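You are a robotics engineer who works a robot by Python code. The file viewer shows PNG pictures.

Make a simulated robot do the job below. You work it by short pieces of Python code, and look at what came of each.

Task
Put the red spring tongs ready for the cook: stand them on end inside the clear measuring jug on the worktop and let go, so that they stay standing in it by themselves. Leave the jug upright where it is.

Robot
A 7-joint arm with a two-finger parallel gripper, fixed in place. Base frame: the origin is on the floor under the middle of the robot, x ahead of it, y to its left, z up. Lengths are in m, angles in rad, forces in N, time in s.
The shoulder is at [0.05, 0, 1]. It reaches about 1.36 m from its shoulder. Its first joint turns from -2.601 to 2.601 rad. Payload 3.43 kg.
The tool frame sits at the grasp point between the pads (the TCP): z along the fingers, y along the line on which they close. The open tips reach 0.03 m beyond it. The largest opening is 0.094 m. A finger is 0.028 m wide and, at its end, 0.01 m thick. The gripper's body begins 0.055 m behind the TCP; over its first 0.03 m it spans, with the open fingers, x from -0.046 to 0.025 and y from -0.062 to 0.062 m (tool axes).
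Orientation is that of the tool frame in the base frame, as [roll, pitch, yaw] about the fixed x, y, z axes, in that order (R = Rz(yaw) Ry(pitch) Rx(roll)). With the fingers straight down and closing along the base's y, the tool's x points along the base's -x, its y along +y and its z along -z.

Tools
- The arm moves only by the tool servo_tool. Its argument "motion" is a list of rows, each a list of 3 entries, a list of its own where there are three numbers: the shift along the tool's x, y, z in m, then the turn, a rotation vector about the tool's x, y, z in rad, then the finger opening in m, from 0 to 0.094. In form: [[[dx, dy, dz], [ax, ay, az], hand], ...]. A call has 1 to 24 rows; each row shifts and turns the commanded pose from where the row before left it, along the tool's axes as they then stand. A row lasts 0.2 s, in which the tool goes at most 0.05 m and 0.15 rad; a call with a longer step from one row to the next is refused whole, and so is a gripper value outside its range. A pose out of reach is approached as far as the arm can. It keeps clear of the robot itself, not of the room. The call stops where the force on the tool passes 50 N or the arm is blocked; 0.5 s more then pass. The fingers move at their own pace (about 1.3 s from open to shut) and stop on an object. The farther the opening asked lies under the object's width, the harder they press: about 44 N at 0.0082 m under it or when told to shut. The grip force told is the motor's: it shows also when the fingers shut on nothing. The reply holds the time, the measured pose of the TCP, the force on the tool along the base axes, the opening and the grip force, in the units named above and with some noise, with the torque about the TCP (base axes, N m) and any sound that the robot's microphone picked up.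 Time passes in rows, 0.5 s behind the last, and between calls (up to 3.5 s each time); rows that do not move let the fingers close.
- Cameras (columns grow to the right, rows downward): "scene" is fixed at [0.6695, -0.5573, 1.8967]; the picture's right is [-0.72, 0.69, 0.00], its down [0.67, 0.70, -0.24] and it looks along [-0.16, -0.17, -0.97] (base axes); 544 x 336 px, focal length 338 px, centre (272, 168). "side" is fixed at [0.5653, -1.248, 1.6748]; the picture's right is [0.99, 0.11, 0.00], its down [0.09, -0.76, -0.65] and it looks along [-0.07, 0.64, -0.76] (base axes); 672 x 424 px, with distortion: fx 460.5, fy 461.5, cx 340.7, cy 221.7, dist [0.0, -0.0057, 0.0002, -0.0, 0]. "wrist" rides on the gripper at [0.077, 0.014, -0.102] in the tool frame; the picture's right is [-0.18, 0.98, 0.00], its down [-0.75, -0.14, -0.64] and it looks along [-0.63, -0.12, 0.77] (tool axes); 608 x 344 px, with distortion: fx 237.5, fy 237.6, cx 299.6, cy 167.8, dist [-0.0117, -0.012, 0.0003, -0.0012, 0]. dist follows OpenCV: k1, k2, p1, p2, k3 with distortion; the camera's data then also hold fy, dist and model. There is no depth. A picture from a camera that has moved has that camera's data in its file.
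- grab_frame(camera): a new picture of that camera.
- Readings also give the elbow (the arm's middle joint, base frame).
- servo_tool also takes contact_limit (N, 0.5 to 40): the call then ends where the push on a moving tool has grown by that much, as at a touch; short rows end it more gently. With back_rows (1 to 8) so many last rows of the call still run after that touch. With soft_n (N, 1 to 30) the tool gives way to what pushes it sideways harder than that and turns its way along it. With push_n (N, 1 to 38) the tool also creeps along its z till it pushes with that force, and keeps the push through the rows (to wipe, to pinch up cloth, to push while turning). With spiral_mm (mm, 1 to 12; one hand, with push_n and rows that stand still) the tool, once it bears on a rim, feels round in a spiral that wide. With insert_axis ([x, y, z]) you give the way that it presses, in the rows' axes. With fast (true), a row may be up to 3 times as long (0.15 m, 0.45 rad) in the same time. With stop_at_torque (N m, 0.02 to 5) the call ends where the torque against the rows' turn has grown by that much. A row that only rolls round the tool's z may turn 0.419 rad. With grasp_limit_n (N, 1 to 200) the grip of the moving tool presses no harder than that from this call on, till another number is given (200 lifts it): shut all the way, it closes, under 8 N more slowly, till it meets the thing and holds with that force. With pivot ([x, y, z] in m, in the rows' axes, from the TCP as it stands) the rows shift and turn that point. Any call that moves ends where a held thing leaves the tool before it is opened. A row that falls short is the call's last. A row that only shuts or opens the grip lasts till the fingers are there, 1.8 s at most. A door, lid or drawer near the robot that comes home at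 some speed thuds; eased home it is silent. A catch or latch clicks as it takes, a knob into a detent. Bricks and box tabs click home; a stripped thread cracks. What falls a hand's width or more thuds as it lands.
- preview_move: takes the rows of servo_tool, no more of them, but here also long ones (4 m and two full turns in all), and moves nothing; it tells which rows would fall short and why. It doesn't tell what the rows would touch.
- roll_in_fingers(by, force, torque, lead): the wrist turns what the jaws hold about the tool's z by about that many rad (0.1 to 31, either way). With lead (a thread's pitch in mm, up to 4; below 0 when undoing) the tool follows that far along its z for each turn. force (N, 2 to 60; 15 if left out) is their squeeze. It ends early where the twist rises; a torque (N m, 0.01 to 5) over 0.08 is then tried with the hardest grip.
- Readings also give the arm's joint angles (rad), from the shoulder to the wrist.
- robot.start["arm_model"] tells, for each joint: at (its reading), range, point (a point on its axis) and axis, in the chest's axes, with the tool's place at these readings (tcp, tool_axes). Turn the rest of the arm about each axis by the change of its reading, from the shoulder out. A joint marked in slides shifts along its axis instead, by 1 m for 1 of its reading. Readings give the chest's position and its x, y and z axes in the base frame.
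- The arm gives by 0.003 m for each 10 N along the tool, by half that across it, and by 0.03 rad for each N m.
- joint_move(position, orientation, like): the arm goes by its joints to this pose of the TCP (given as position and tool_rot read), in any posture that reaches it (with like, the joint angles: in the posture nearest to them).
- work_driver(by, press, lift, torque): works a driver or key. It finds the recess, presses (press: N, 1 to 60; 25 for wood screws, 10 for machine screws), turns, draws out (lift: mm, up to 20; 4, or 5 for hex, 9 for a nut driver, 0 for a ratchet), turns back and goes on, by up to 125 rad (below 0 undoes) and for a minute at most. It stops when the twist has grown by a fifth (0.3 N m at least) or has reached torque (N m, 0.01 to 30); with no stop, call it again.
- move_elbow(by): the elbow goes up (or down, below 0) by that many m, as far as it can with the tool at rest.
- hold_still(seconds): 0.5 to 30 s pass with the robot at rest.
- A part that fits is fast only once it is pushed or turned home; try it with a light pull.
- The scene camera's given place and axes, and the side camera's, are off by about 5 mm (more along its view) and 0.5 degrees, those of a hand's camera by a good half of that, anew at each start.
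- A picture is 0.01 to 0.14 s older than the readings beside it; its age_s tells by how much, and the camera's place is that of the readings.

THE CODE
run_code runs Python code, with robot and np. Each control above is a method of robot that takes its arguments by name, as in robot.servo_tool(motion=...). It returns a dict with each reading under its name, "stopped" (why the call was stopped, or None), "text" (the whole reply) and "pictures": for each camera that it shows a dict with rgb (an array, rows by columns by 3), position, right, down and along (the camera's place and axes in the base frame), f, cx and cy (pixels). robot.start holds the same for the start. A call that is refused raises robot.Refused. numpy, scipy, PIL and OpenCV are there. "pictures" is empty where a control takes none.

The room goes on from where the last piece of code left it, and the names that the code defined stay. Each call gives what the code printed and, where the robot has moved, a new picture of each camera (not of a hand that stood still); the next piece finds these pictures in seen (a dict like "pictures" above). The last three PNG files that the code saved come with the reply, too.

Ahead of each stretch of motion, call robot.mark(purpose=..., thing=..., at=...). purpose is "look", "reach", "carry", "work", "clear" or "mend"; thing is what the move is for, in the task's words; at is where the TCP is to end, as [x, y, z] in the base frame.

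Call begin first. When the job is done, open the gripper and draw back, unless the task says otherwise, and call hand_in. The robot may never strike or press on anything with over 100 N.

Request:
begin()

```text
The code runs in /workdir/runs/start0.
t: 0.0
position: [0.3153, -0.9369, 1.1676]
tool_rot: [3.14, -0.001, 3.14]
force: [0.3, -0.4, 0.1]
moment: [0.01, 0.03, 0.02]
finger_gap: 0.094
grasp_force: 0.1
joint angles: [1.295, 1.932, 0.246, 0.293, 0.0, -1.932, -1.295]
elbow: [0.2911, -0.847, 1.3315]
chest position: [-0.0024, -0.0, 0.9994]
chest axes: [[1.0, 0.0, 0.0], [0.0, 1.0, 0.0], [0.0, 0.0, 1.0]]
at 0 s; pictures: scene, wrist, side
```

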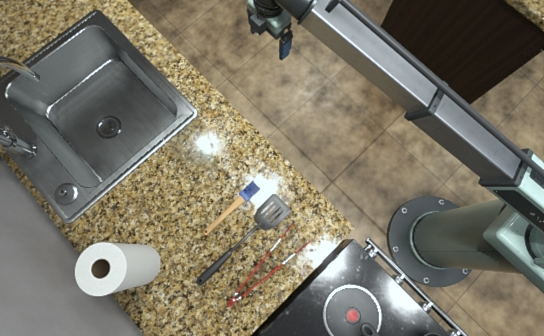

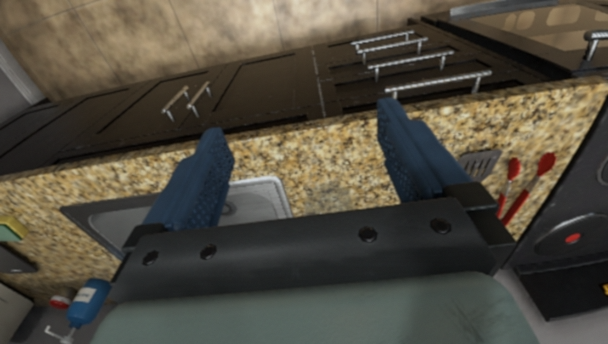

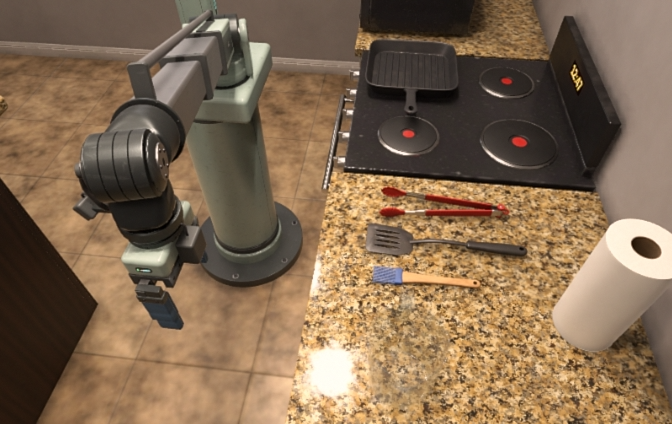

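```python
from PIL import Image
import cv2, json
st=robot.start
print({k:v for k,v in st.items() if k not in('pictures',)})
for k,p in st['pictures'].items():
    print(k,{a:b for a,b in p.items() if a!='rgb'})
def crop(p,box,s,name):
    im=Image.fromarray(p['rgb'] if isinstance(p,dict) else p).crop(box)
    im=im.resize((im.width*s,im.height*s),Image.LANCZOS); im.save(name)
P=st['pictures']
crop(P['side'],(320,160,560,424),4,'a.png')
crop(P['scene'],(140,90,360,336),4,'b.png')
crop(P['wrist'],(280,100,608,260),4,'c.png')
```

```text
{'stopped': None, 'text': 't: 0.0\nposition: [0.3153, -0.9369, 1.1676]\ntool_rot: [3.14, -0.001, 3.14]\nforce: [0.3, -0.4, 0.1]\nmoment: [0.01, 0.03, 0.02]\nfinger_gap: 0.094\ngrasp_force: 0.1\njoint angles: [1.295, 1.932, 0.246, 0.293, 0.0, -1.932, -1.295]\nelbow: [0.2911, -0.847, 1.3315]\nchest position: [-0.0024, -0.0, 0.9994]\nchest axes: [[1.0, 0.0, 0.0], [0.0, 1.0, 0.0], [0.0, 0.0, 1.0]]', 't': 0.0, 'position': [0.3153, -0.9369, 1.1676], 'tool_rot': [3.14, -0.001, 3.14], 'force': [0.3, -0.4, 0.1], 'moment': [0.01, 0.03, 0.02], 'finger_gap': 0.094, 'grasp_force': 0.1, 'joint angles': [1.295, 1.932, 0.246, 0.293, 0.0, -1.932, -1.295], 'elbow': [0.2911, -0.847, 1.3315], 'chest position': [-0.0024, -0.0, 0.9994], 'chest axes': [[1.0, 0.0, 0.0], [0.0, 1.0, 0.0], [0.0, 0.0, 1.0]], 'arm_model': {'at': [1.29486, 1.93121, 0.24679, 0.29304, 0.0, -1.93121, -1.29486], 'range': [[-2.56563, 2.56563], [0.66323, 2.40855], [0.0, 0.33161], [0.0, 0.33161], [-2.86234, 2.86234], [-2.00713, 2.00713], [-3.00197, 3.00197]], 'point': [[0.05, 0.0, -0.13], [0.05, 0.0, 0.0], [0.2098, -0.5643, 0.2211], [0.2896, -0.8462, 0.3315], [0.2896, -0.8462, 0.3315], [0.3151, -0.9362, 0.3668], [0.3151, -0.9362, 0.3018]], 'axis': [[0.0, 0.0, -1.0], [-0.9622, -0.2724, 0.0], [0.2549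, -0.9003, 0.3527], [0.2549, -0.9003, 0.3527], [0.2549, -0.9003, 0.3527], [-0.9622, -0.2724, 0.0], [0.0, 0.0, -1.0]], 'slides': [False, False, True, True, False, False, False], 'tcp': [0.3151, -0.9362, 0.1668], 'tool_axes': [[-1.0, 0.0, 0.0], [0.0, 1.0, 0.0], [0.0, 0.0, -1.0]]}}
scene {'position': array([ 0.6695, -0.5573,  1.8967]), 'right': array([-0.7231,  0.6907,  0.    ]), 'down': array([ 0.6712,  0.7027, -0.2362]), 'along': array([-0.1631, -0.1708, -0.9717]), 'f': 338.4, 'cx': 272.0, 'cy': 168.0, 'age_s': 0.024}
wrist {'position': array([ 0.2393, -0.9212,  1.2683]), 'right': array([1.844e-01, 9.828e-01, 9.000e-04]), 'down': array([ 0.7536, -0.142 ,  0.6418]), 'along': array([ 0.6309, -0.1177, -0.7669]), 'f': 237.5, 'cx': 299.6, 'cy': 167.8, 'fy': 237.6, 'dist': array([-0.0117, -0.012 ,  0.0003, -0.0012,  0.    ]), 'model': 'radial', 'age_s': 0.036}
side {'position': array([ 0.5653, -1.248 ,  1.6748]), 'right': array([0.9937, 0.1124, 0.    ]), 'down': array([ 0.0857, -0.7573, -0.6475]), 'along': array([-0.0728,  0.6434, -0.7621]), 'f': 460.5, 'cx': 340.7, 'cy': 221.7, 'fy': 461.5, 'dist': array([ 0.    , -0.0057,  0.0002, -0.    ,  0.    ]), 'model': 'radial', 'age_s': 0.032}
at 0 s; pictures: a.png, b.png, c.png
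```

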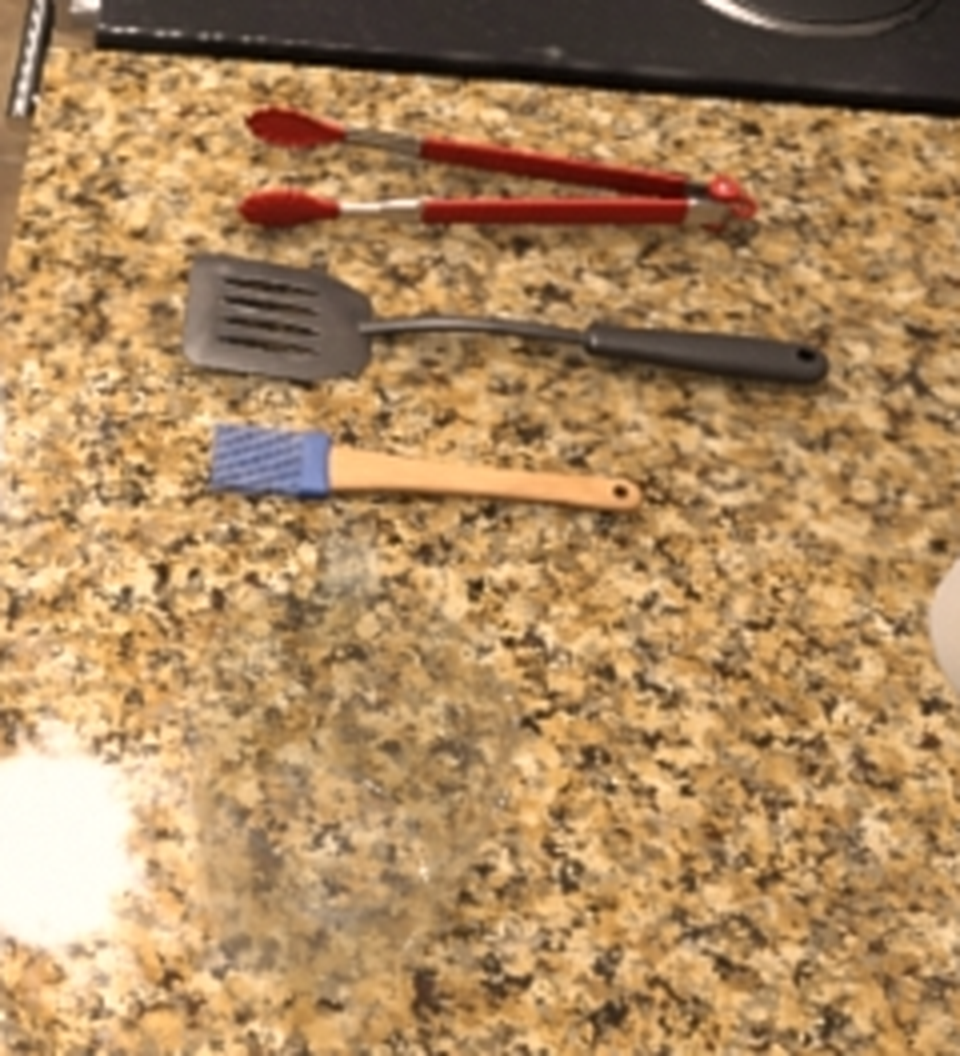

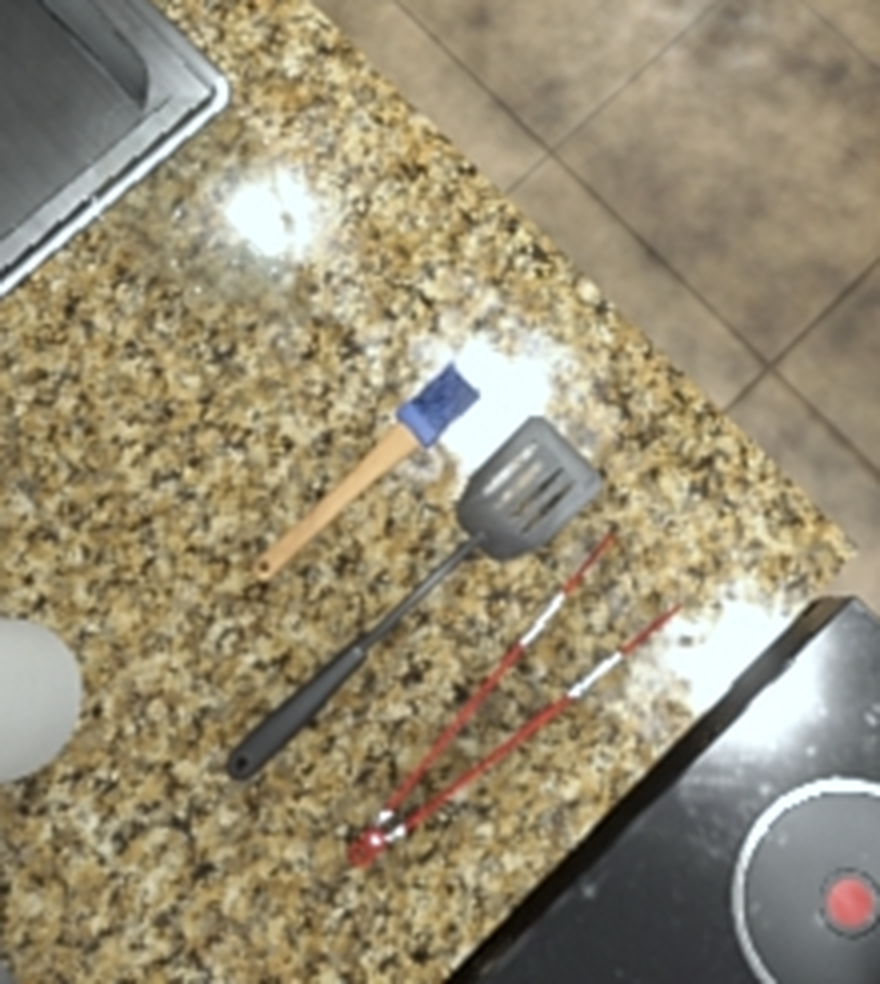

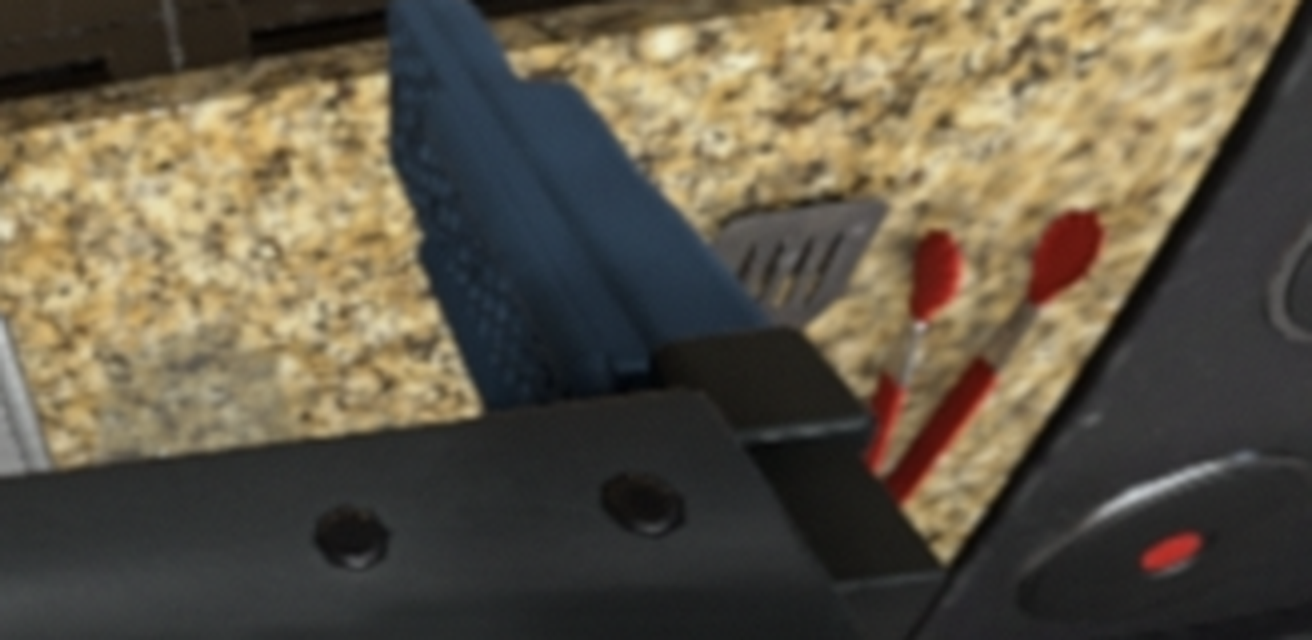

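```python
def avg(cam,n=12):
    fr=[robot.grab_frame(camera=cam)['pictures'][cam] for _ in range(n)]
    p=dict(fr[-1]); p['f32']=np.mean([f['rgb'].astype(np.float32) for f in fr],0); p['rgb']=np.clip(p['f32']+.5,0,255).astype(np.uint8); return p
A={c:avg(c) for c in ('scene','side','wrist')}
def K(p): return np.array([[p['f'],0,p['cx']],[0,p.get('fy',p['f']),p['cy']],[0,0,1.]])
def Rc(p):
    R=np.array([p['right'],p['down'],p['along']],float); u,s,v=np.linalg.svd(R); return u@v
def D(p): return np.array(p.get('dist',np.zeros(5)),float)
def ray(p,uv):
    n=cv2.undistortPoints(np.array(uv,float).reshape(1,1,2),K(p),D(p)).ravel()
    d=Rc(p).T@np.array([n[0],n[1],1]); return np.array(p['position'],float),d/np.linalg.norm(d)
def proj(p,X):
    X=np.array(X,float).reshape(-1,3); c=(X-p['position'])@Rc(p).T
    return cv2.projectPoints(c,np.zeros(3),np.zeros(3),K(p),D(p))[0].reshape(-1,2)
def onz(p,uv,z):
    o,d=ray(p,uv); return o+d*(z-o[2])/d[2]
def tri(obs):
    M=np.zeros((3,3));b=np.zeros(3);rs=[ray(p,uv) for p,uv in obs]
    for o,d in rs:
        Q=np.eye(3)-np.outer(d,d);M+=Q;b+=Q@o
    X=np.linalg.solve(M,b)
    return X.round(4),[round(float(np.linalg.norm(np.cross(X-o,d))),4) for o,d in rs]
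sd=lambda x,y:(320+x/4-.5,160+y/4-.5)
sc=lambda x,y:(140+x/4-.5,90+y/4-.5)
wr=lambda x,y:(280+x/4-.5,100+y/4-.5)
for n,a,b in [('brush hole',(620,491),(263,567)),('spat hole',(805,357),(240,765)),('tip far',(246,122),(682,604)),('tip near',(239,209),(614,535)),('far red start',(421,148),(570,696)),('near red start',(423,211),(523,647)),('near red end',(686,209),(389,811)),('far red end',(686,186),(406,828)),('ring end',(757,210),(352,861)),('brush corner',(213,490),(452,366))]:
    print(n,tri([(A['side'],sd(*a)),(A['scene'],sc(*b))]))
print(tri([(A['side'],sd(246,122)),(A['scene'],sc(682,604)),(A['wrist'],wr(1094,210))]))
print(tri([(A['side'],sd(239,209)),(A['scene'],sc(614,535)),(A['wrist'],wr(941,230))]))
crop(A['side'],(330,270,500,424),6,'a.png')
crop(A['scene'],(140,100,260,200),8,'b.png')
crop(A['side'],(370,170,530,240),8,'c.png')
```

```text
brush hole (array([ 0.7708, -0.7277,  0.9106]), [0.0006, 0.0006])
spat hole (array([ 0.8708, -0.6364,  0.9138]), [0.0003, 0.0003])
tip far (array([ 0.5736, -0.5024,  0.9162]), [0.0005, 0.0005])
tip near (array([ 0.574 , -0.5701,  0.9168]), [0.0, 0.0])
far red start (array([ 0.6739, -0.512 ,  0.9164]), [0.0002, 0.0002])
near red start (array([ 0.6749, -0.5587,  0.9152]), [0.0001, 0.0001])
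near red end (array([ 0.8171, -0.5434,  0.9179]), [0.0009, 0.0009])
far red end (array([ 0.817 , -0.5275,  0.9196]), [0.002, 0.002])
ring end (array([ 0.8571, -0.5369,  0.9149]), [0.0007, 0.0007])
brush corner (array([ 0.5723, -0.7436,  0.9015]), [0.0001, 0.0001])
(array([ 0.5739, -0.5031,  0.9202]), [0.0024, 0.0006, 0.002])
(array([ 0.5744, -0.5708,  0.919 ]), [0.001, 0.0008, 0.0009])
at 0 s; pictures: a.png, b.png, c.png
```

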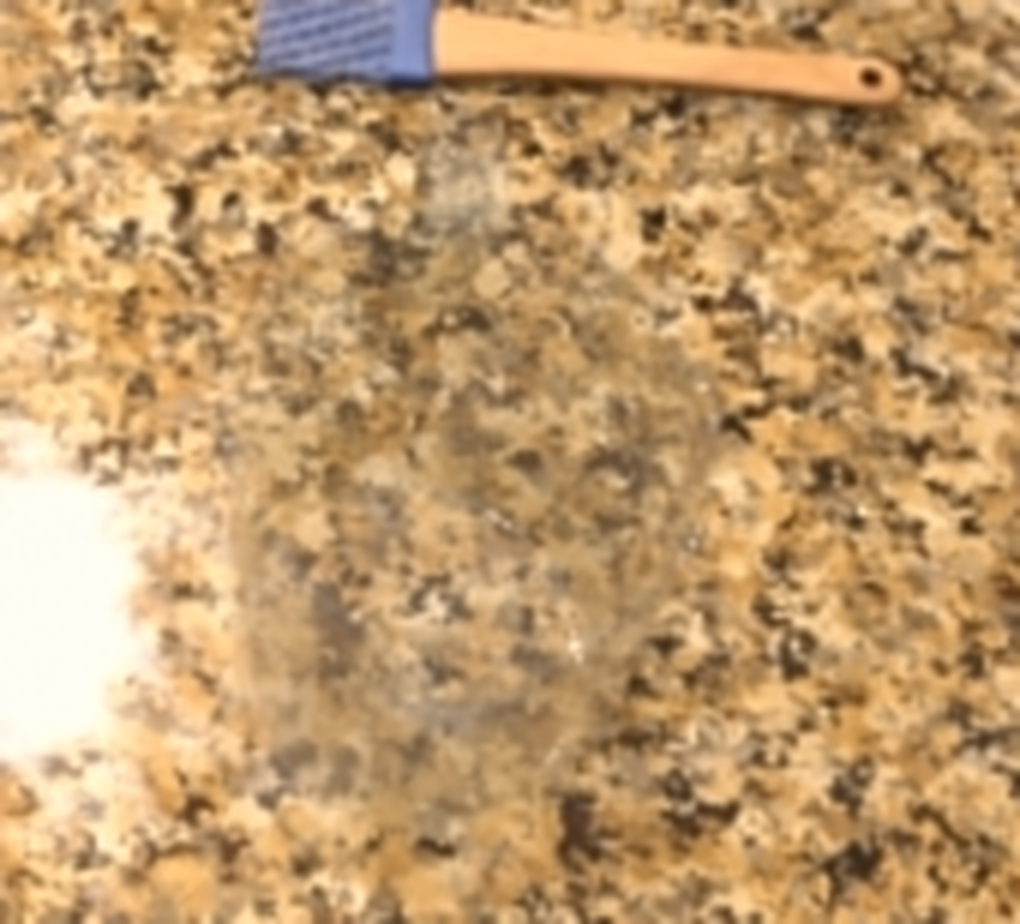

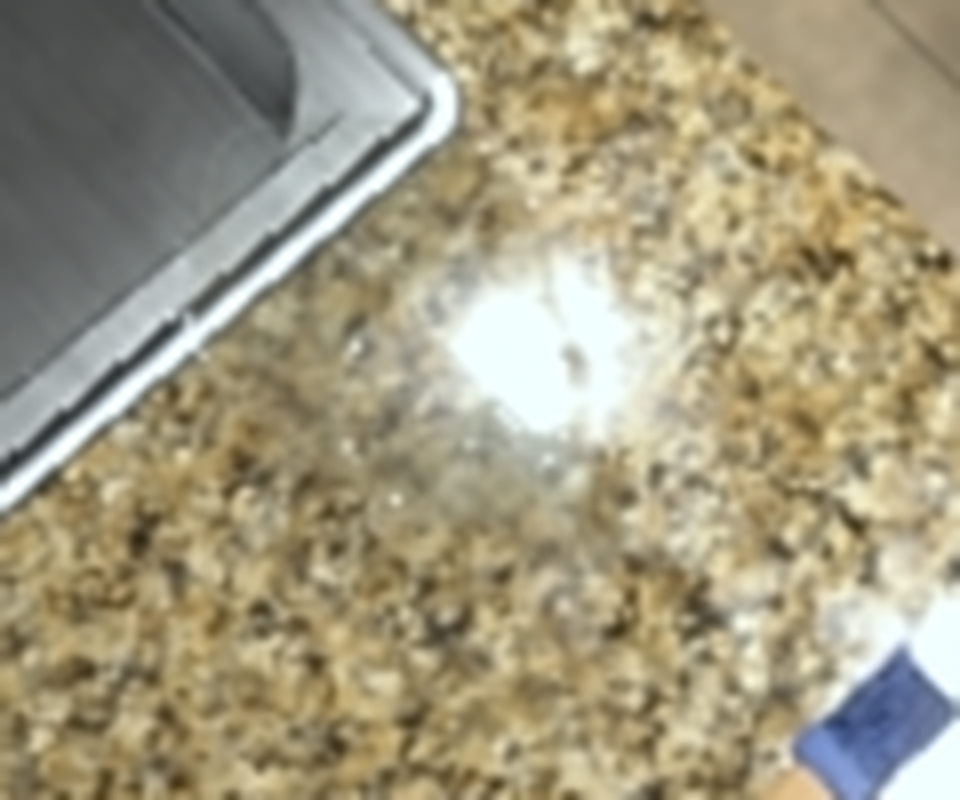

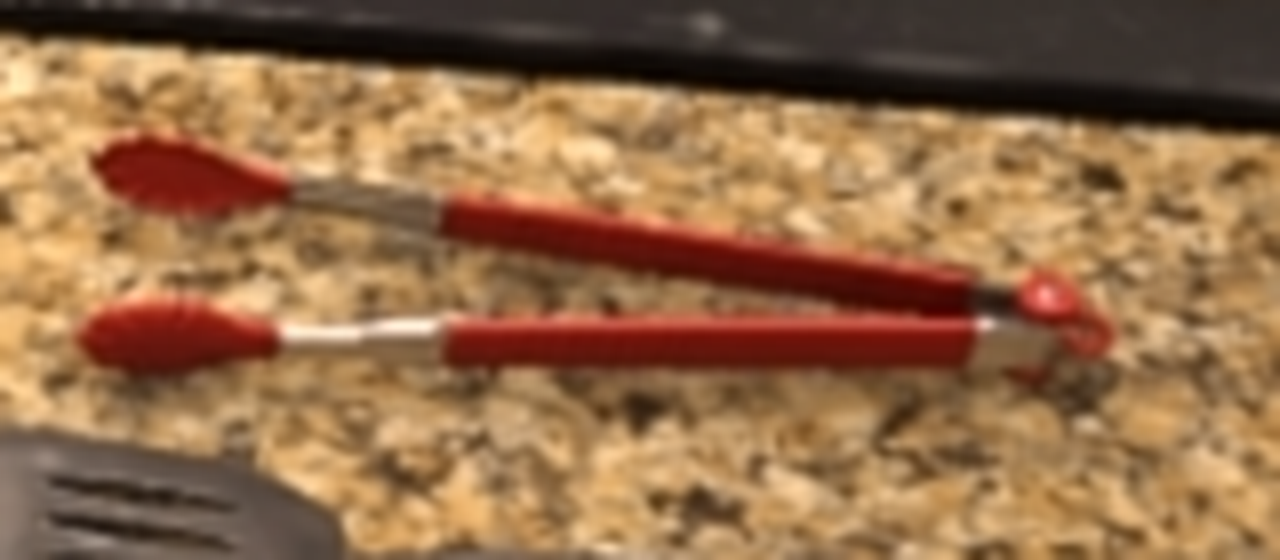

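```python
def rect(p,z,x0=0.42,x1=0.86,y0=-1.1,y1=-0.66,res=0.001):
    xs=np.arange(x0,x1,res); ys=np.arange(y1,y0,-res)
    X,Y=np.meshgrid(xs,ys); uv=proj(p,np.stack([X,Y,np.full_like(X,z)],-1)).reshape(X.shape+(2,)).astype(np.float32)
    return cv2.remap(p.get('f32',p['rgb'].astype(np.float32)),uv[...,0],uv[...,1],cv2.INTER_CUBIC)
def hp(g): 
    g=g.mean(2); return cv2.GaussianBlur(g,(0,0),1.5)-cv2.GaussianBlur(g,(0,0),8)
for z in (0.89,0.895,0.9,0.905,0.91):
    out=[]
    for reg in [(0.72,0.86,-0.93,-0.78),(0.47,0.56,-0.8,-0.65),(0.88,1.0,-0.6,-0.48)]:
        a=hp(rect(A['side'],z,*reg));b=hp(rect(A['scene'],z,*reg))
        s,r=cv2.phaseCorrelate(a,b); out.append((np.round(s,1).tolist(),round(r,2)))
    print(z,out)
a=rect(A['side'],0.901);b=rect(A['scene'],0.901);c=rect(A['wrist'],0.901)
Image.fromarray(np.clip(np.hstack([a,b,c]),0,255).astype(np.uint8)).save('a.png')
```

```text
0.89 [([-1.3, 7.9], 0.55), ([0.8, 0.3], 0.06), ([3.4, 0.6], -0.01)]
0.895 [([-1.4, 4.1], 0.09), ([-6.5, 8.2], 0.03), ([-2.2, 2.2], 0.03)]
0.9 [([-0.2, -0.2], 0.82), ([0.3, 0.8], 0.51), ([-1.5, 0.0], 0.6)]
0.905 [([1.6, -5.8], 0.04), ([0.7, -2.0], 0.25), ([-8.4, -14.7], 0.02)]
0.91 [([0.9, -8.1], 0.67), ([5.3, 9.1], 0.02), ([-16.1, -55.2], -0.0)]
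at 0 s; pictures: a.png
```

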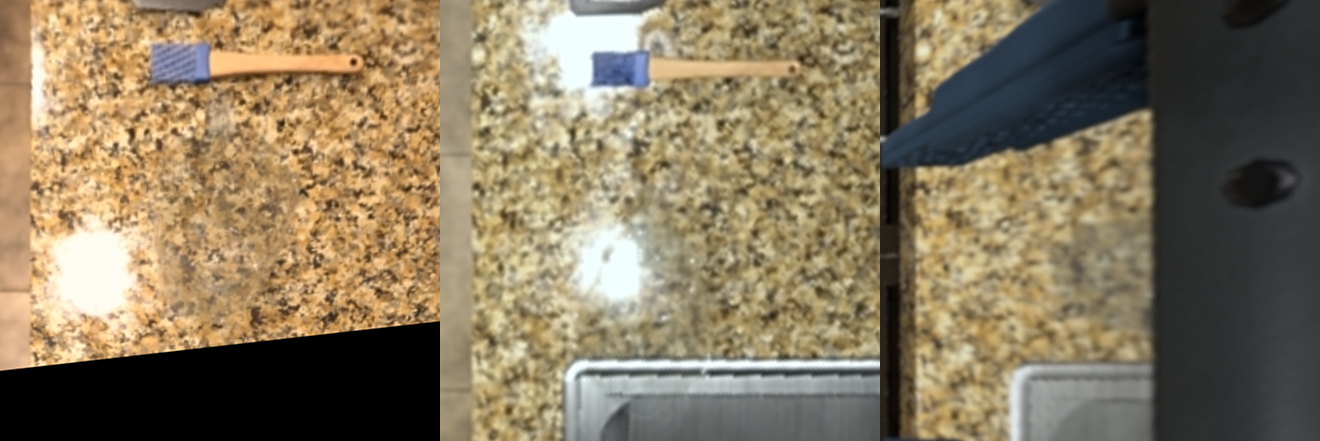

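```python
big=dict(x0=0.42,x1=1.12,y0=-1.3,y1=-0.42)
a=rect(A['side'],0.9,**big);b=rect(A['scene'],0.9,**big)
Image.fromarray(np.clip(np.hstack([a,b]),0,255).astype(np.uint8)).save('a.png')
ha=hp(a);hb=hp(b)
def ij(x,y): return int(round((-0.42-y)*1000)),int(round((x-0.42)*1000))
for (x,y) in [(0.6,-0.85),(0.66,-0.85),(0.62,-0.92),(0.72,-0.8),(0.5,-0.7)]:
    i,j=ij(x,y); T=ha[i-30:i+30,j-30:j+30]
    for nm,h in(('side',ha),('scene',hb)):
        m=cv2.matchTemplate(h,T,cv2.TM_CCOEFF_NORMED); res=[]
        for k in range(4):
            _,v,_,l=cv2.minMaxLoc(m); res.append((round(v,2),l[0]+30-j,l[1]+30-i)); cv2.circle(m,l,8,0,-1)
        print((x,y),nm,res)
```

```text
(0.6, -0.85) side [(1.0, 0, 0), (0.41, 287, 17), (0.4, 319, 8), (0.39, -138, 137)]
(0.6, -0.85) scene [(0.92, 1, 1), (0.7, 415, -382), (0.69, 398, -400), (0.59, 430, -368)]
(0.66, -0.85) side [(1.0, 0, 0), (0.38, 131, -247), (0.38, -158, -217), (0.37, 247, -394)]
(0.66, -0.85) scene [(0.95, 0, 0), (0.91, 342, -396), (0.4, -73, -364), (0.38, -158, -215)]
(0.62, -0.92) side [(1.0, 0, 0), (0.4, 72, -172), (0.39, 326, -437), (0.37, -137, -442)]
(0.62, -0.92) scene [(0.74, 398, -450), (0.43, -60, 279), (0.41, 384, 257), (0.4, 21, -17)]
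(0.72, -0.8) side [(1.0, 0, 0), (0.42, 10, -49), (0.4, -149, 9), (0.39, -20, -237)]
(0.72, -0.8) scene [(0.97, 0, 0), (0.74, 309, -320), (0.71, 281, -349), (0.51, 295, -332)]
(0.5, -0.7) side [(1.0, 0, 0), (0.39, 463, -138), (0.38, 7, 66), (0.36, 213, 107)]
(0.5, -0.7) scene [(0.76, 0, 2), (0.7, 522, -227), (0.47, 539, -210), (0.44, 510, -237)]
at 0 s; pictures: a.png
```

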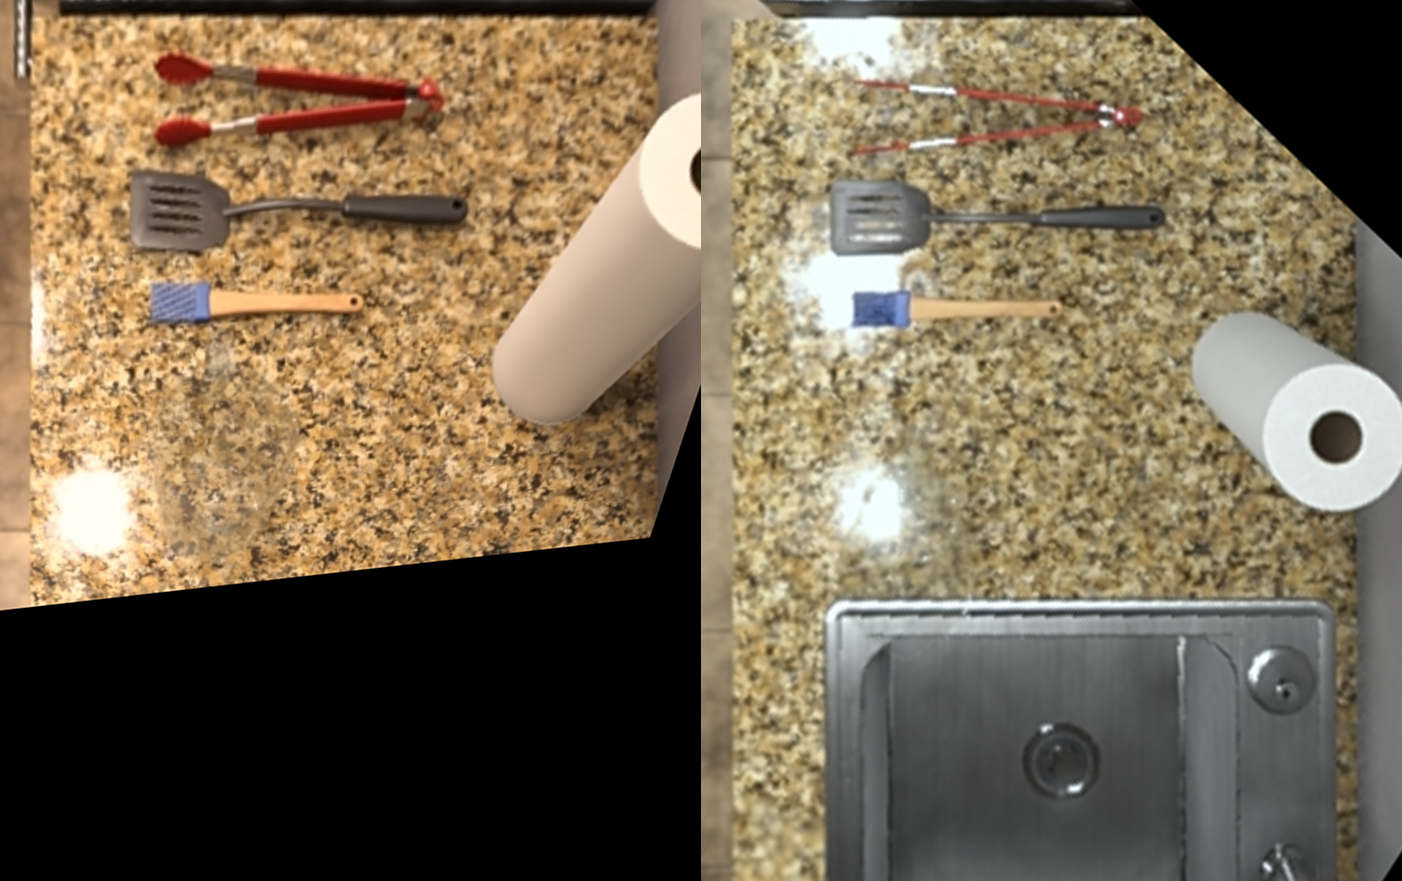

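```python
reg=dict(x0=0.5,x1=0.8,y0=-1.06,y1=-0.72,res=0.0005)
a=rect(A['side'],0.9,**reg);b=rect(A['scene'],0.9,**reg)
# fit a from b outside the jug
ref=dict(x0=0.74,x1=0.9,y0=-0.95,y1=-0.76,res=0.0005)
ar=rect(A['side'],0.9,**ref);br=rect(A['scene'],0.9,**ref)
best=None
for s in (2,3,4,5,6):
    aa=cv2.GaussianBlur(ar,(0,0),np.hypot(s,3)); bb=cv2.GaussianBlur(br,(0,0),3)
    X=np.c_[bb.reshape(-1,3),np.ones(bb.size//3)]; W=np.linalg.lstsq(X,aa.reshape(-1,3),rcond=None)[0]
    e=(X@W-aa.reshape(-1,3)).std(); print(s,e, e/aa.reshape(-1,3).std(0).mean())
    if best is None or e/aa.reshape(-1,3).std(0).mean()<best[0]: best=(e/aa.reshape(-1,3).std(0).mean(),s,W)
_,s,W=best
aa=cv2.GaussianBlur(a,(0,0),np.hypot(s,3)); bb=cv2.GaussianBlur(b,(0,0),3)
d=aa-(bb@W[:3]+W[3])
Image.fromarray(np.clip(np.hstack([a,128+d*4]),0,255).astype(np.uint8)).save('a.png')
# LDA on side
f=A['side']['f32']
def feats(f):
    g=f/255.; L=[]
    for s in (0.7,2):
        h=cv2.GaussianBlur(g,(0,0),s); L+= [h[...,0],h[...,1],h[...,2]]+[h[...,i]*h[...,j] for i in range(3) for j in range(i,3)]
    return np.stack(L,-1)
F=feats(f)
m1=np.zeros(f.shape[:2],np.uint8); cv2.ellipse(m1,(405,358),(30,38),0,0,360,1,-1)
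m0=np.zeros_like(m1); m0[295:424,460:540]=1; m0[295:325,330:365]=1; m0[412:424,370:460]=1
X=np.r_[F[m1>0],F[m0>0]]; y=np.r_[np.ones(m1.sum()),np.zeros(m0.sum())]
w=np.linalg.lstsq(np.c_[X,np.ones(len(X))],y,rcond=None)[0]
S=F@w[:-1]+w[-1]
S=cv2.GaussianBlur(S,(0,0),1.2)
crop(np.clip(S*255,0,255).astype(np.uint8),(330,270,500,424),6,'b.png')
```

```text
2 5.5057866808042 0.24247355829929806
3 4.919002172353214 0.2320082529689956
4 4.770080949975493 0.24337547485983202
5 4.943857337711562 0.2738335422691269
6 5.219035825450278 0.3138015368812023
at 0 s; pictures: a.png, b.png
```

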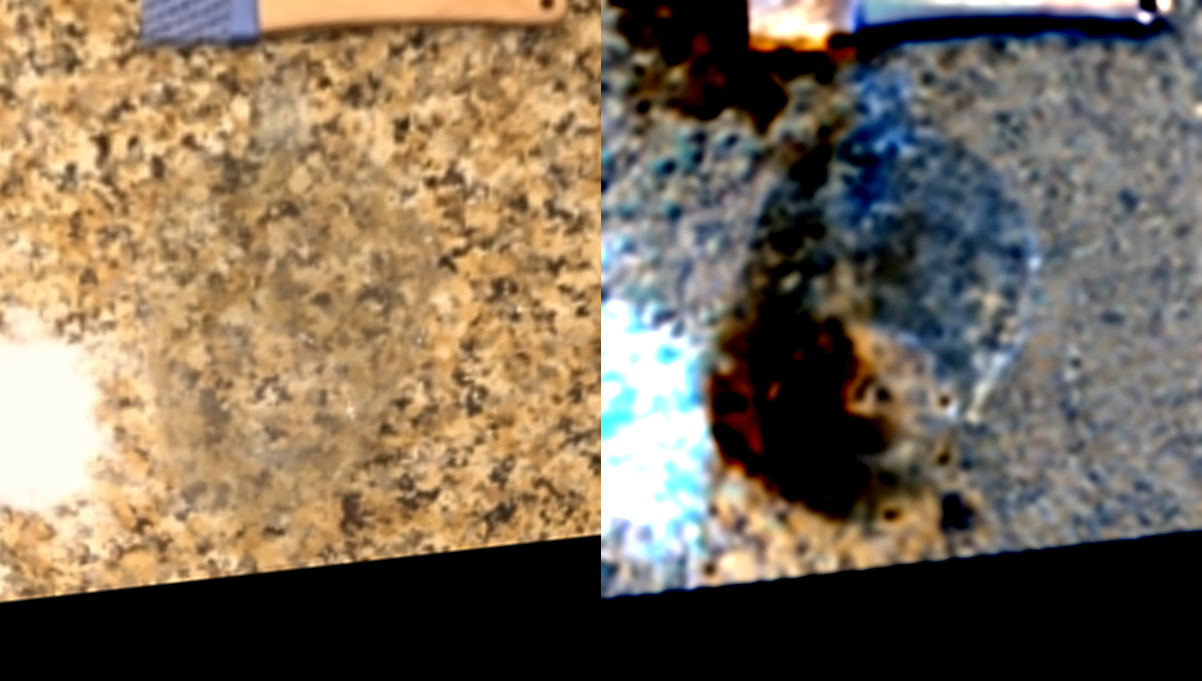

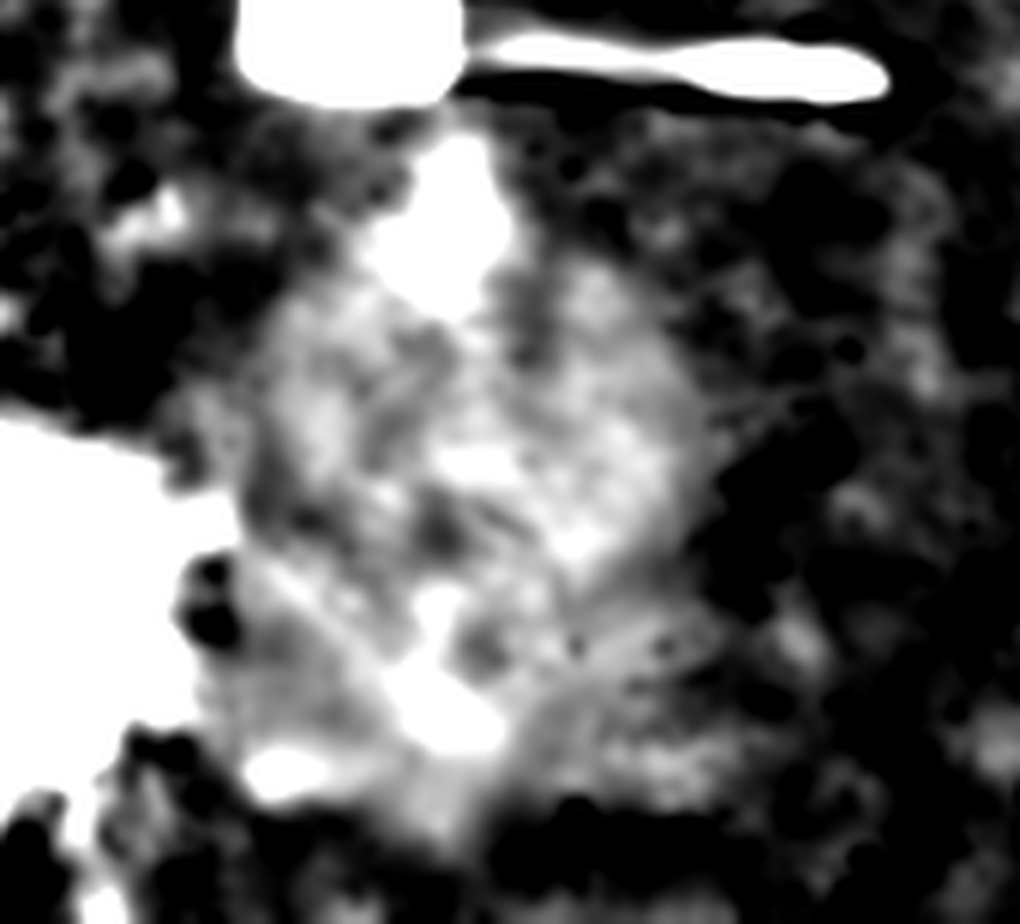

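```python
from scipy.spatial.transform import Rotation as Ro, Slerp, RotationSpline
from scipy.interpolate import CubicSpline, PchipInterpolator
R0=np.array([[-1,0,0],[0,1,0],[0,0,-1.]])
def Ry(d): return Ro.from_euler('y',d,degrees=True).as_matrix()
def Rz(d): return Ro.from_euler('z',d,degrees=True).as_matrix()
def pose(r): return np.array(r['position'],float),Ro.from_euler('xyz',r['tool_rot']).as_matrix()
def rows_from(p,R,poses,hands):
    rows=[]
    for (q,S),h in zip(poses,hands):
        rows.append([(R.T@(q-p)).tolist(),Ro.from_matrix(R.T@S).as_rotvec().tolist(),float(h)]); p,R=q,S
    return rows
def path(way,v=0.04,w=0.13,nmin=3):
    P=np.array([x[0] for x in way]); Rr=Ro.from_matrix([x[1] for x in way])
    c=[0]
    for i in range(1,len(way)): c.append(c[-1]+max(np.linalg.norm(P[i]-P[i-1])/v,(Rr[i-1].inv()*Rr[i]).magnitude()/w,1e-3))
    c=np.array(c); n=max(nmin,int(np.ceil(c[-1]))+2)
    sp=np.minimum(1,np.minimum((np.arange(n)+.75)/2.5,(np.arange(n)[::-1]+.75)/2.5)); s=np.clip(np.cumsum(sp)/sp.sum()*c[-1],0,c[-1])
    f=PchipInterpolator(c,P); g=Slerp(c,Rr)
    return [(f(t),g(t).as_matrix()) for t in s]
p0,Rs=pose(robot.start)
Wc=dict(pos=Rs.T@(A['wrist']['position']-p0),R=Rc(A['wrist'])@Rs)
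def wcam(p,R):
    c={k:A['wrist'][k] for k in('f','fy','cx','cy','dist')}; M=Wc['R']@R.T
    c.update(position=p+R@Wc['pos'],right=M[0],down=M[1],along=M[2]); return c
def circ(cx,cy,z,r,n=60):
    t=np.linspace(0,2*np.pi,n); return np.c_[cx+r*np.cos(t),cy+r*np.sin(t),np.full(n,z)]
def draw(im,c,curves,s=1,off=(0,0),col=(0,255,255),dots=False):
    for X in curves:
        uv=(proj(c,X)-off+.5)*s-.5
        if dots:
            for q in uv: cv2.circle(im,tuple(np.round(q).astype(int).tolist()),1,col,-1)
        else: cv2.polylines(im,[np.round(uv).astype(np.int32)],False,col,1,cv2.LINE_AA)
    return im
Rg=Ry(15)@R0; print(Rg)
ims=[]
for p,a_ in [((0.50,-0.84,1.16),6),((0.53,-0.82,1.16),7),((0.55,-0.78,1.15),8),((0.64,-0.68,1.12),10)]:
    ims.append(draw(A['wrist']['rgb'].copy(),wcam(np.array(p),Ry(a_)@R0),[circ(.63,-.93,.9,.05),circ(.63,-.93,1.046,.058)]))
Image.fromarray(np.vstack([np.hstack(ims[:2]),np.hstack(ims[2:])])).save('a.png')
crop(A['side'],(50,110,250,350),4,'b.png')
print(robot.preview_move(motion=rows_from(p0,Rs,[(np.array([.53,-.82,1.16]),Ry(7)@R0),(np.array([.80,-.536,1.01]),Rg),(np.array([.785,-.536,.936]),Rg),(np.array([.76,-.56,1.1]),Rg),(np.array([.63,-.93,1.3]),Rz(-20)@Ry(-90)@Rg),(np.array([.63,-.93,1.13]),Rz(-20)@Ry(-90)@Rg)],[.06]*6))['text'])
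```

```text
[[-0.96592583  0.         -0.25881905]
 [ 0.          1.          0.        ]
 [ 0.25881905  0.         -0.96592583]]
would fall short: row 2, 3, 4 (row 2: the arm would meet the robot's body; short by 0.026 m and 0.0 rad; another posture of the arm reaches the last pose)
at 0 s; pictures: scene, wrist, side, a.png, b.png
```

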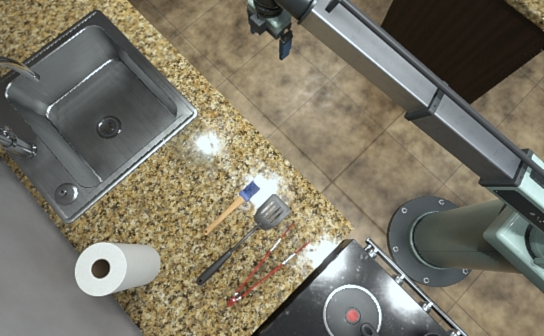

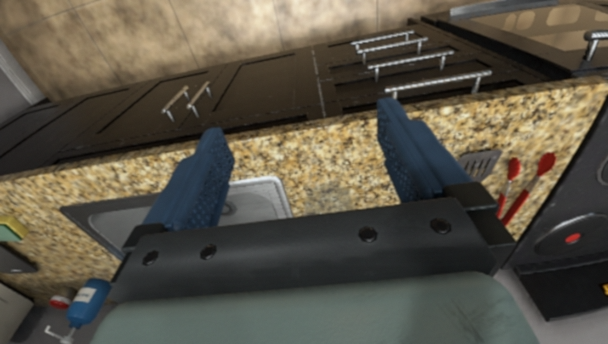

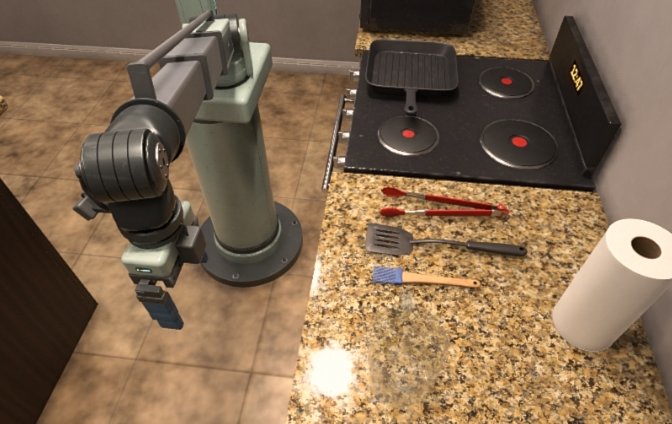

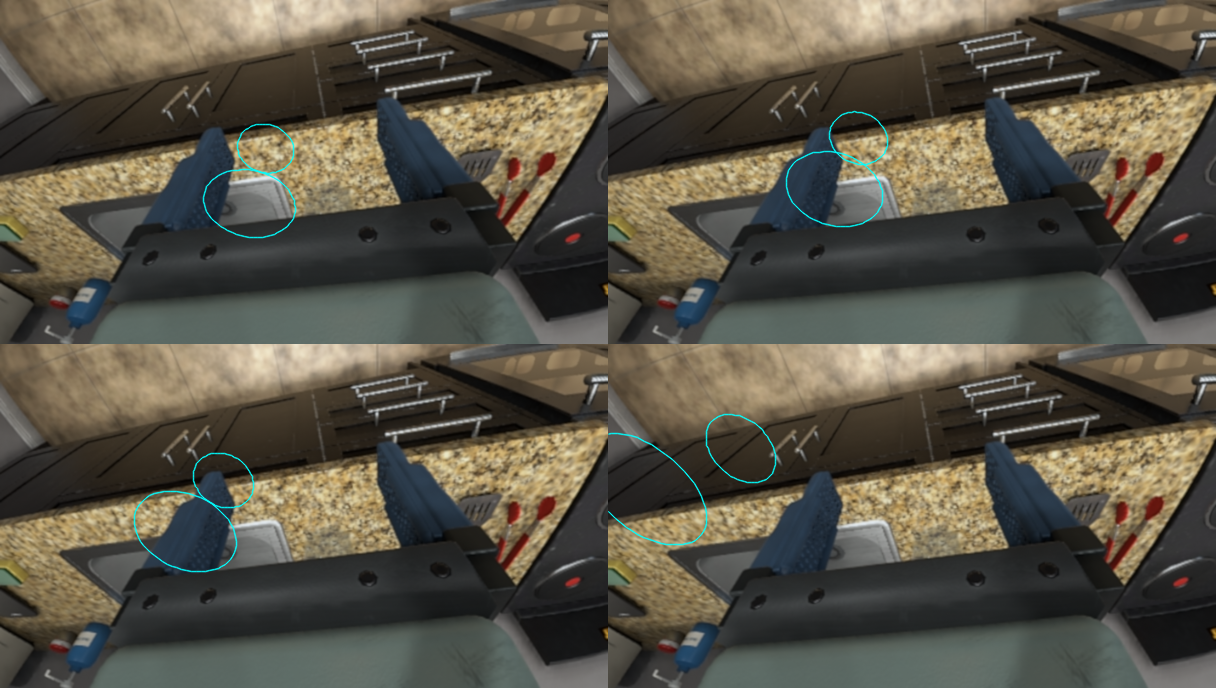

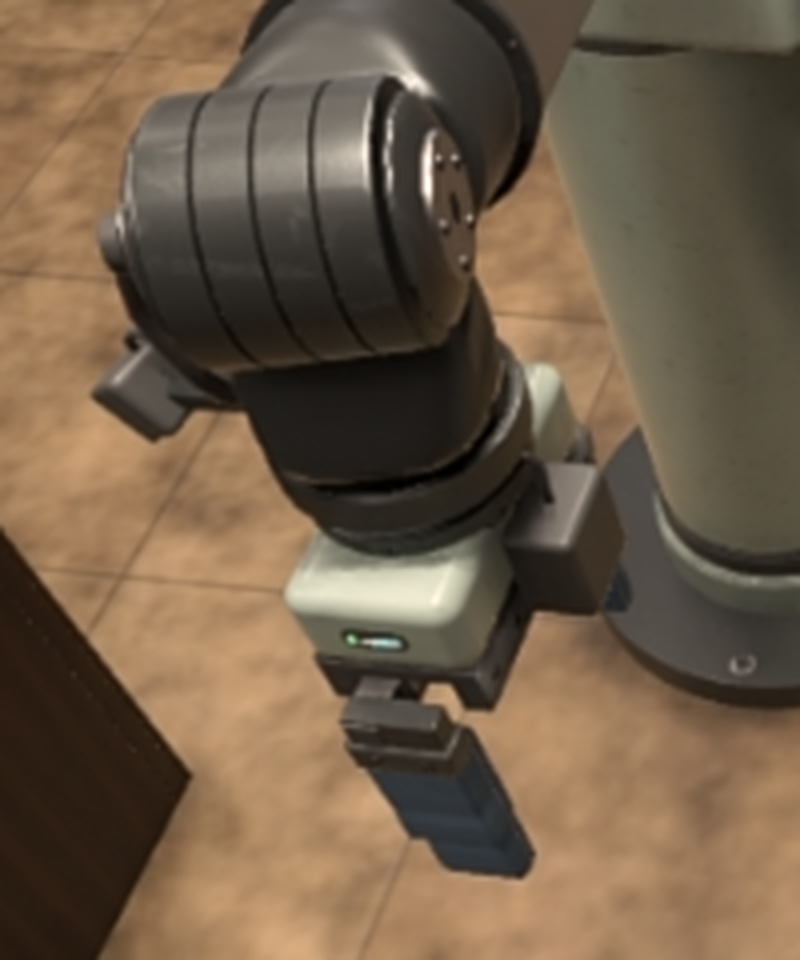

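```python
for a_ in (0,4,8,10,12):
    Rg=Ry(a_)@R0; g=np.array([.785,-.536,.936])
    print(a_,robot.preview_move(motion=rows_from(p0,Rs,[(np.array([.54,-.86,1.15]),Ry(a_/3)@R0),(g-0.07*Rg[:,2],Rg),(g,Rg),(g+[0,0,.05],Rg),(np.array([.72,-.66,1.2]),Rz(-8)@Ry(-40)@Rg),(np.array([.63,-.93,1.3]),Rz(-20)@Ry(-90)@Rg),(np.array([.63,-.93,1.12]),Rz(-20)@Ry(-90)@Rg),(np.array([.68,-.95,1.10]),Rz(-20)@Ry(-70)@Rg)],[.06]*8))['text'])
```

```text
0 every row is in reach
4 every row is in reach
8 every row is in reach
10 every row is in reach
12 would fall short: row 2 (row 2: the arm would meet the robot's body; short by 0.023 m and 0.0 rad; another posture of the arm reaches the last pose)
at 0 s; pictures: scene, wrist, side
```

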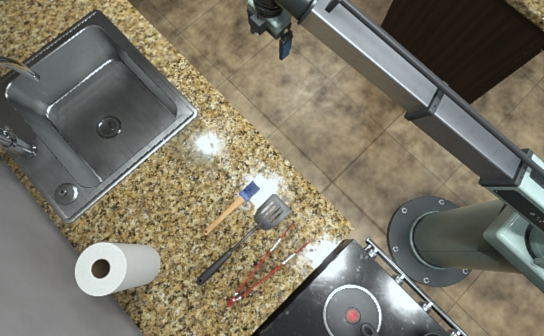

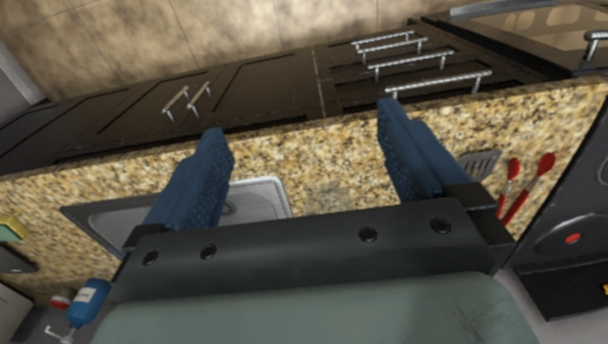

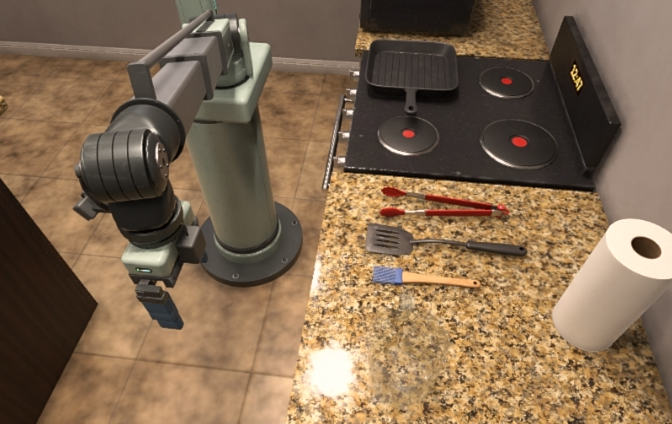

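```python
cur=robot.start
def go(way,hand,h0=None,v=0.04,w=0.13,nmin=3,**kw):
    global cur
    p,R=pose(cur); ps=path([(p,R)]+[(np.array(a,float),b) for a,b in way],v,w,nmin)
    rows=rows_from(p,R,ps,[hand]*len(ps))
    cur=robot.servo_tool(motion=rows,**kw); print(len(rows),cur['text']); return cur
Rg=Ry(8)@R0
m=np.array([.615,-.715,1.135]); Rm=Ry(4)@R0
uv=proj(wcam(m,Rm),circ(.63,-.93,1.046,.058)); print(uv.min(0),uv.max(0))
robot.mark(purpose='reach',thing='red spring tongs',at=[0.782,-0.536,0.936])
go([(m,Rm)],0.094)
W1=avg('wrist',10)
crop(W1,(0,40,260,250),5,'a.png')
```

```text
[25.99723113 95.53321939] [149.89616295 195.42547418]
12 t: 2.9
position: [0.6123, -0.7157, 1.1363]
tool_rot: [-3.141, -0.064, 3.139]
force: [-0.3, 0.3, 0.5]
moment: [0.02, -0.03, -0.03]
finger_gap: 0.094
grasp_force: 0.0
joint angles: [0.892, 1.922, 0.216, 0.26, -0.056, -1.96, -0.909]
elbow: [0.5689, -0.6413, 1.3013]
joints allow a turn about the tool's z of: [0.175, -2.094]
chest position: [-0.0024, -0.0, 0.9994]
chest axes: [[1.0, 0.0, 0.0], [0.0, 1.0, 0.0], [0.0, 0.0, 1.0]]
at 3 s; pictures: scene, wrist, side, a.png
```

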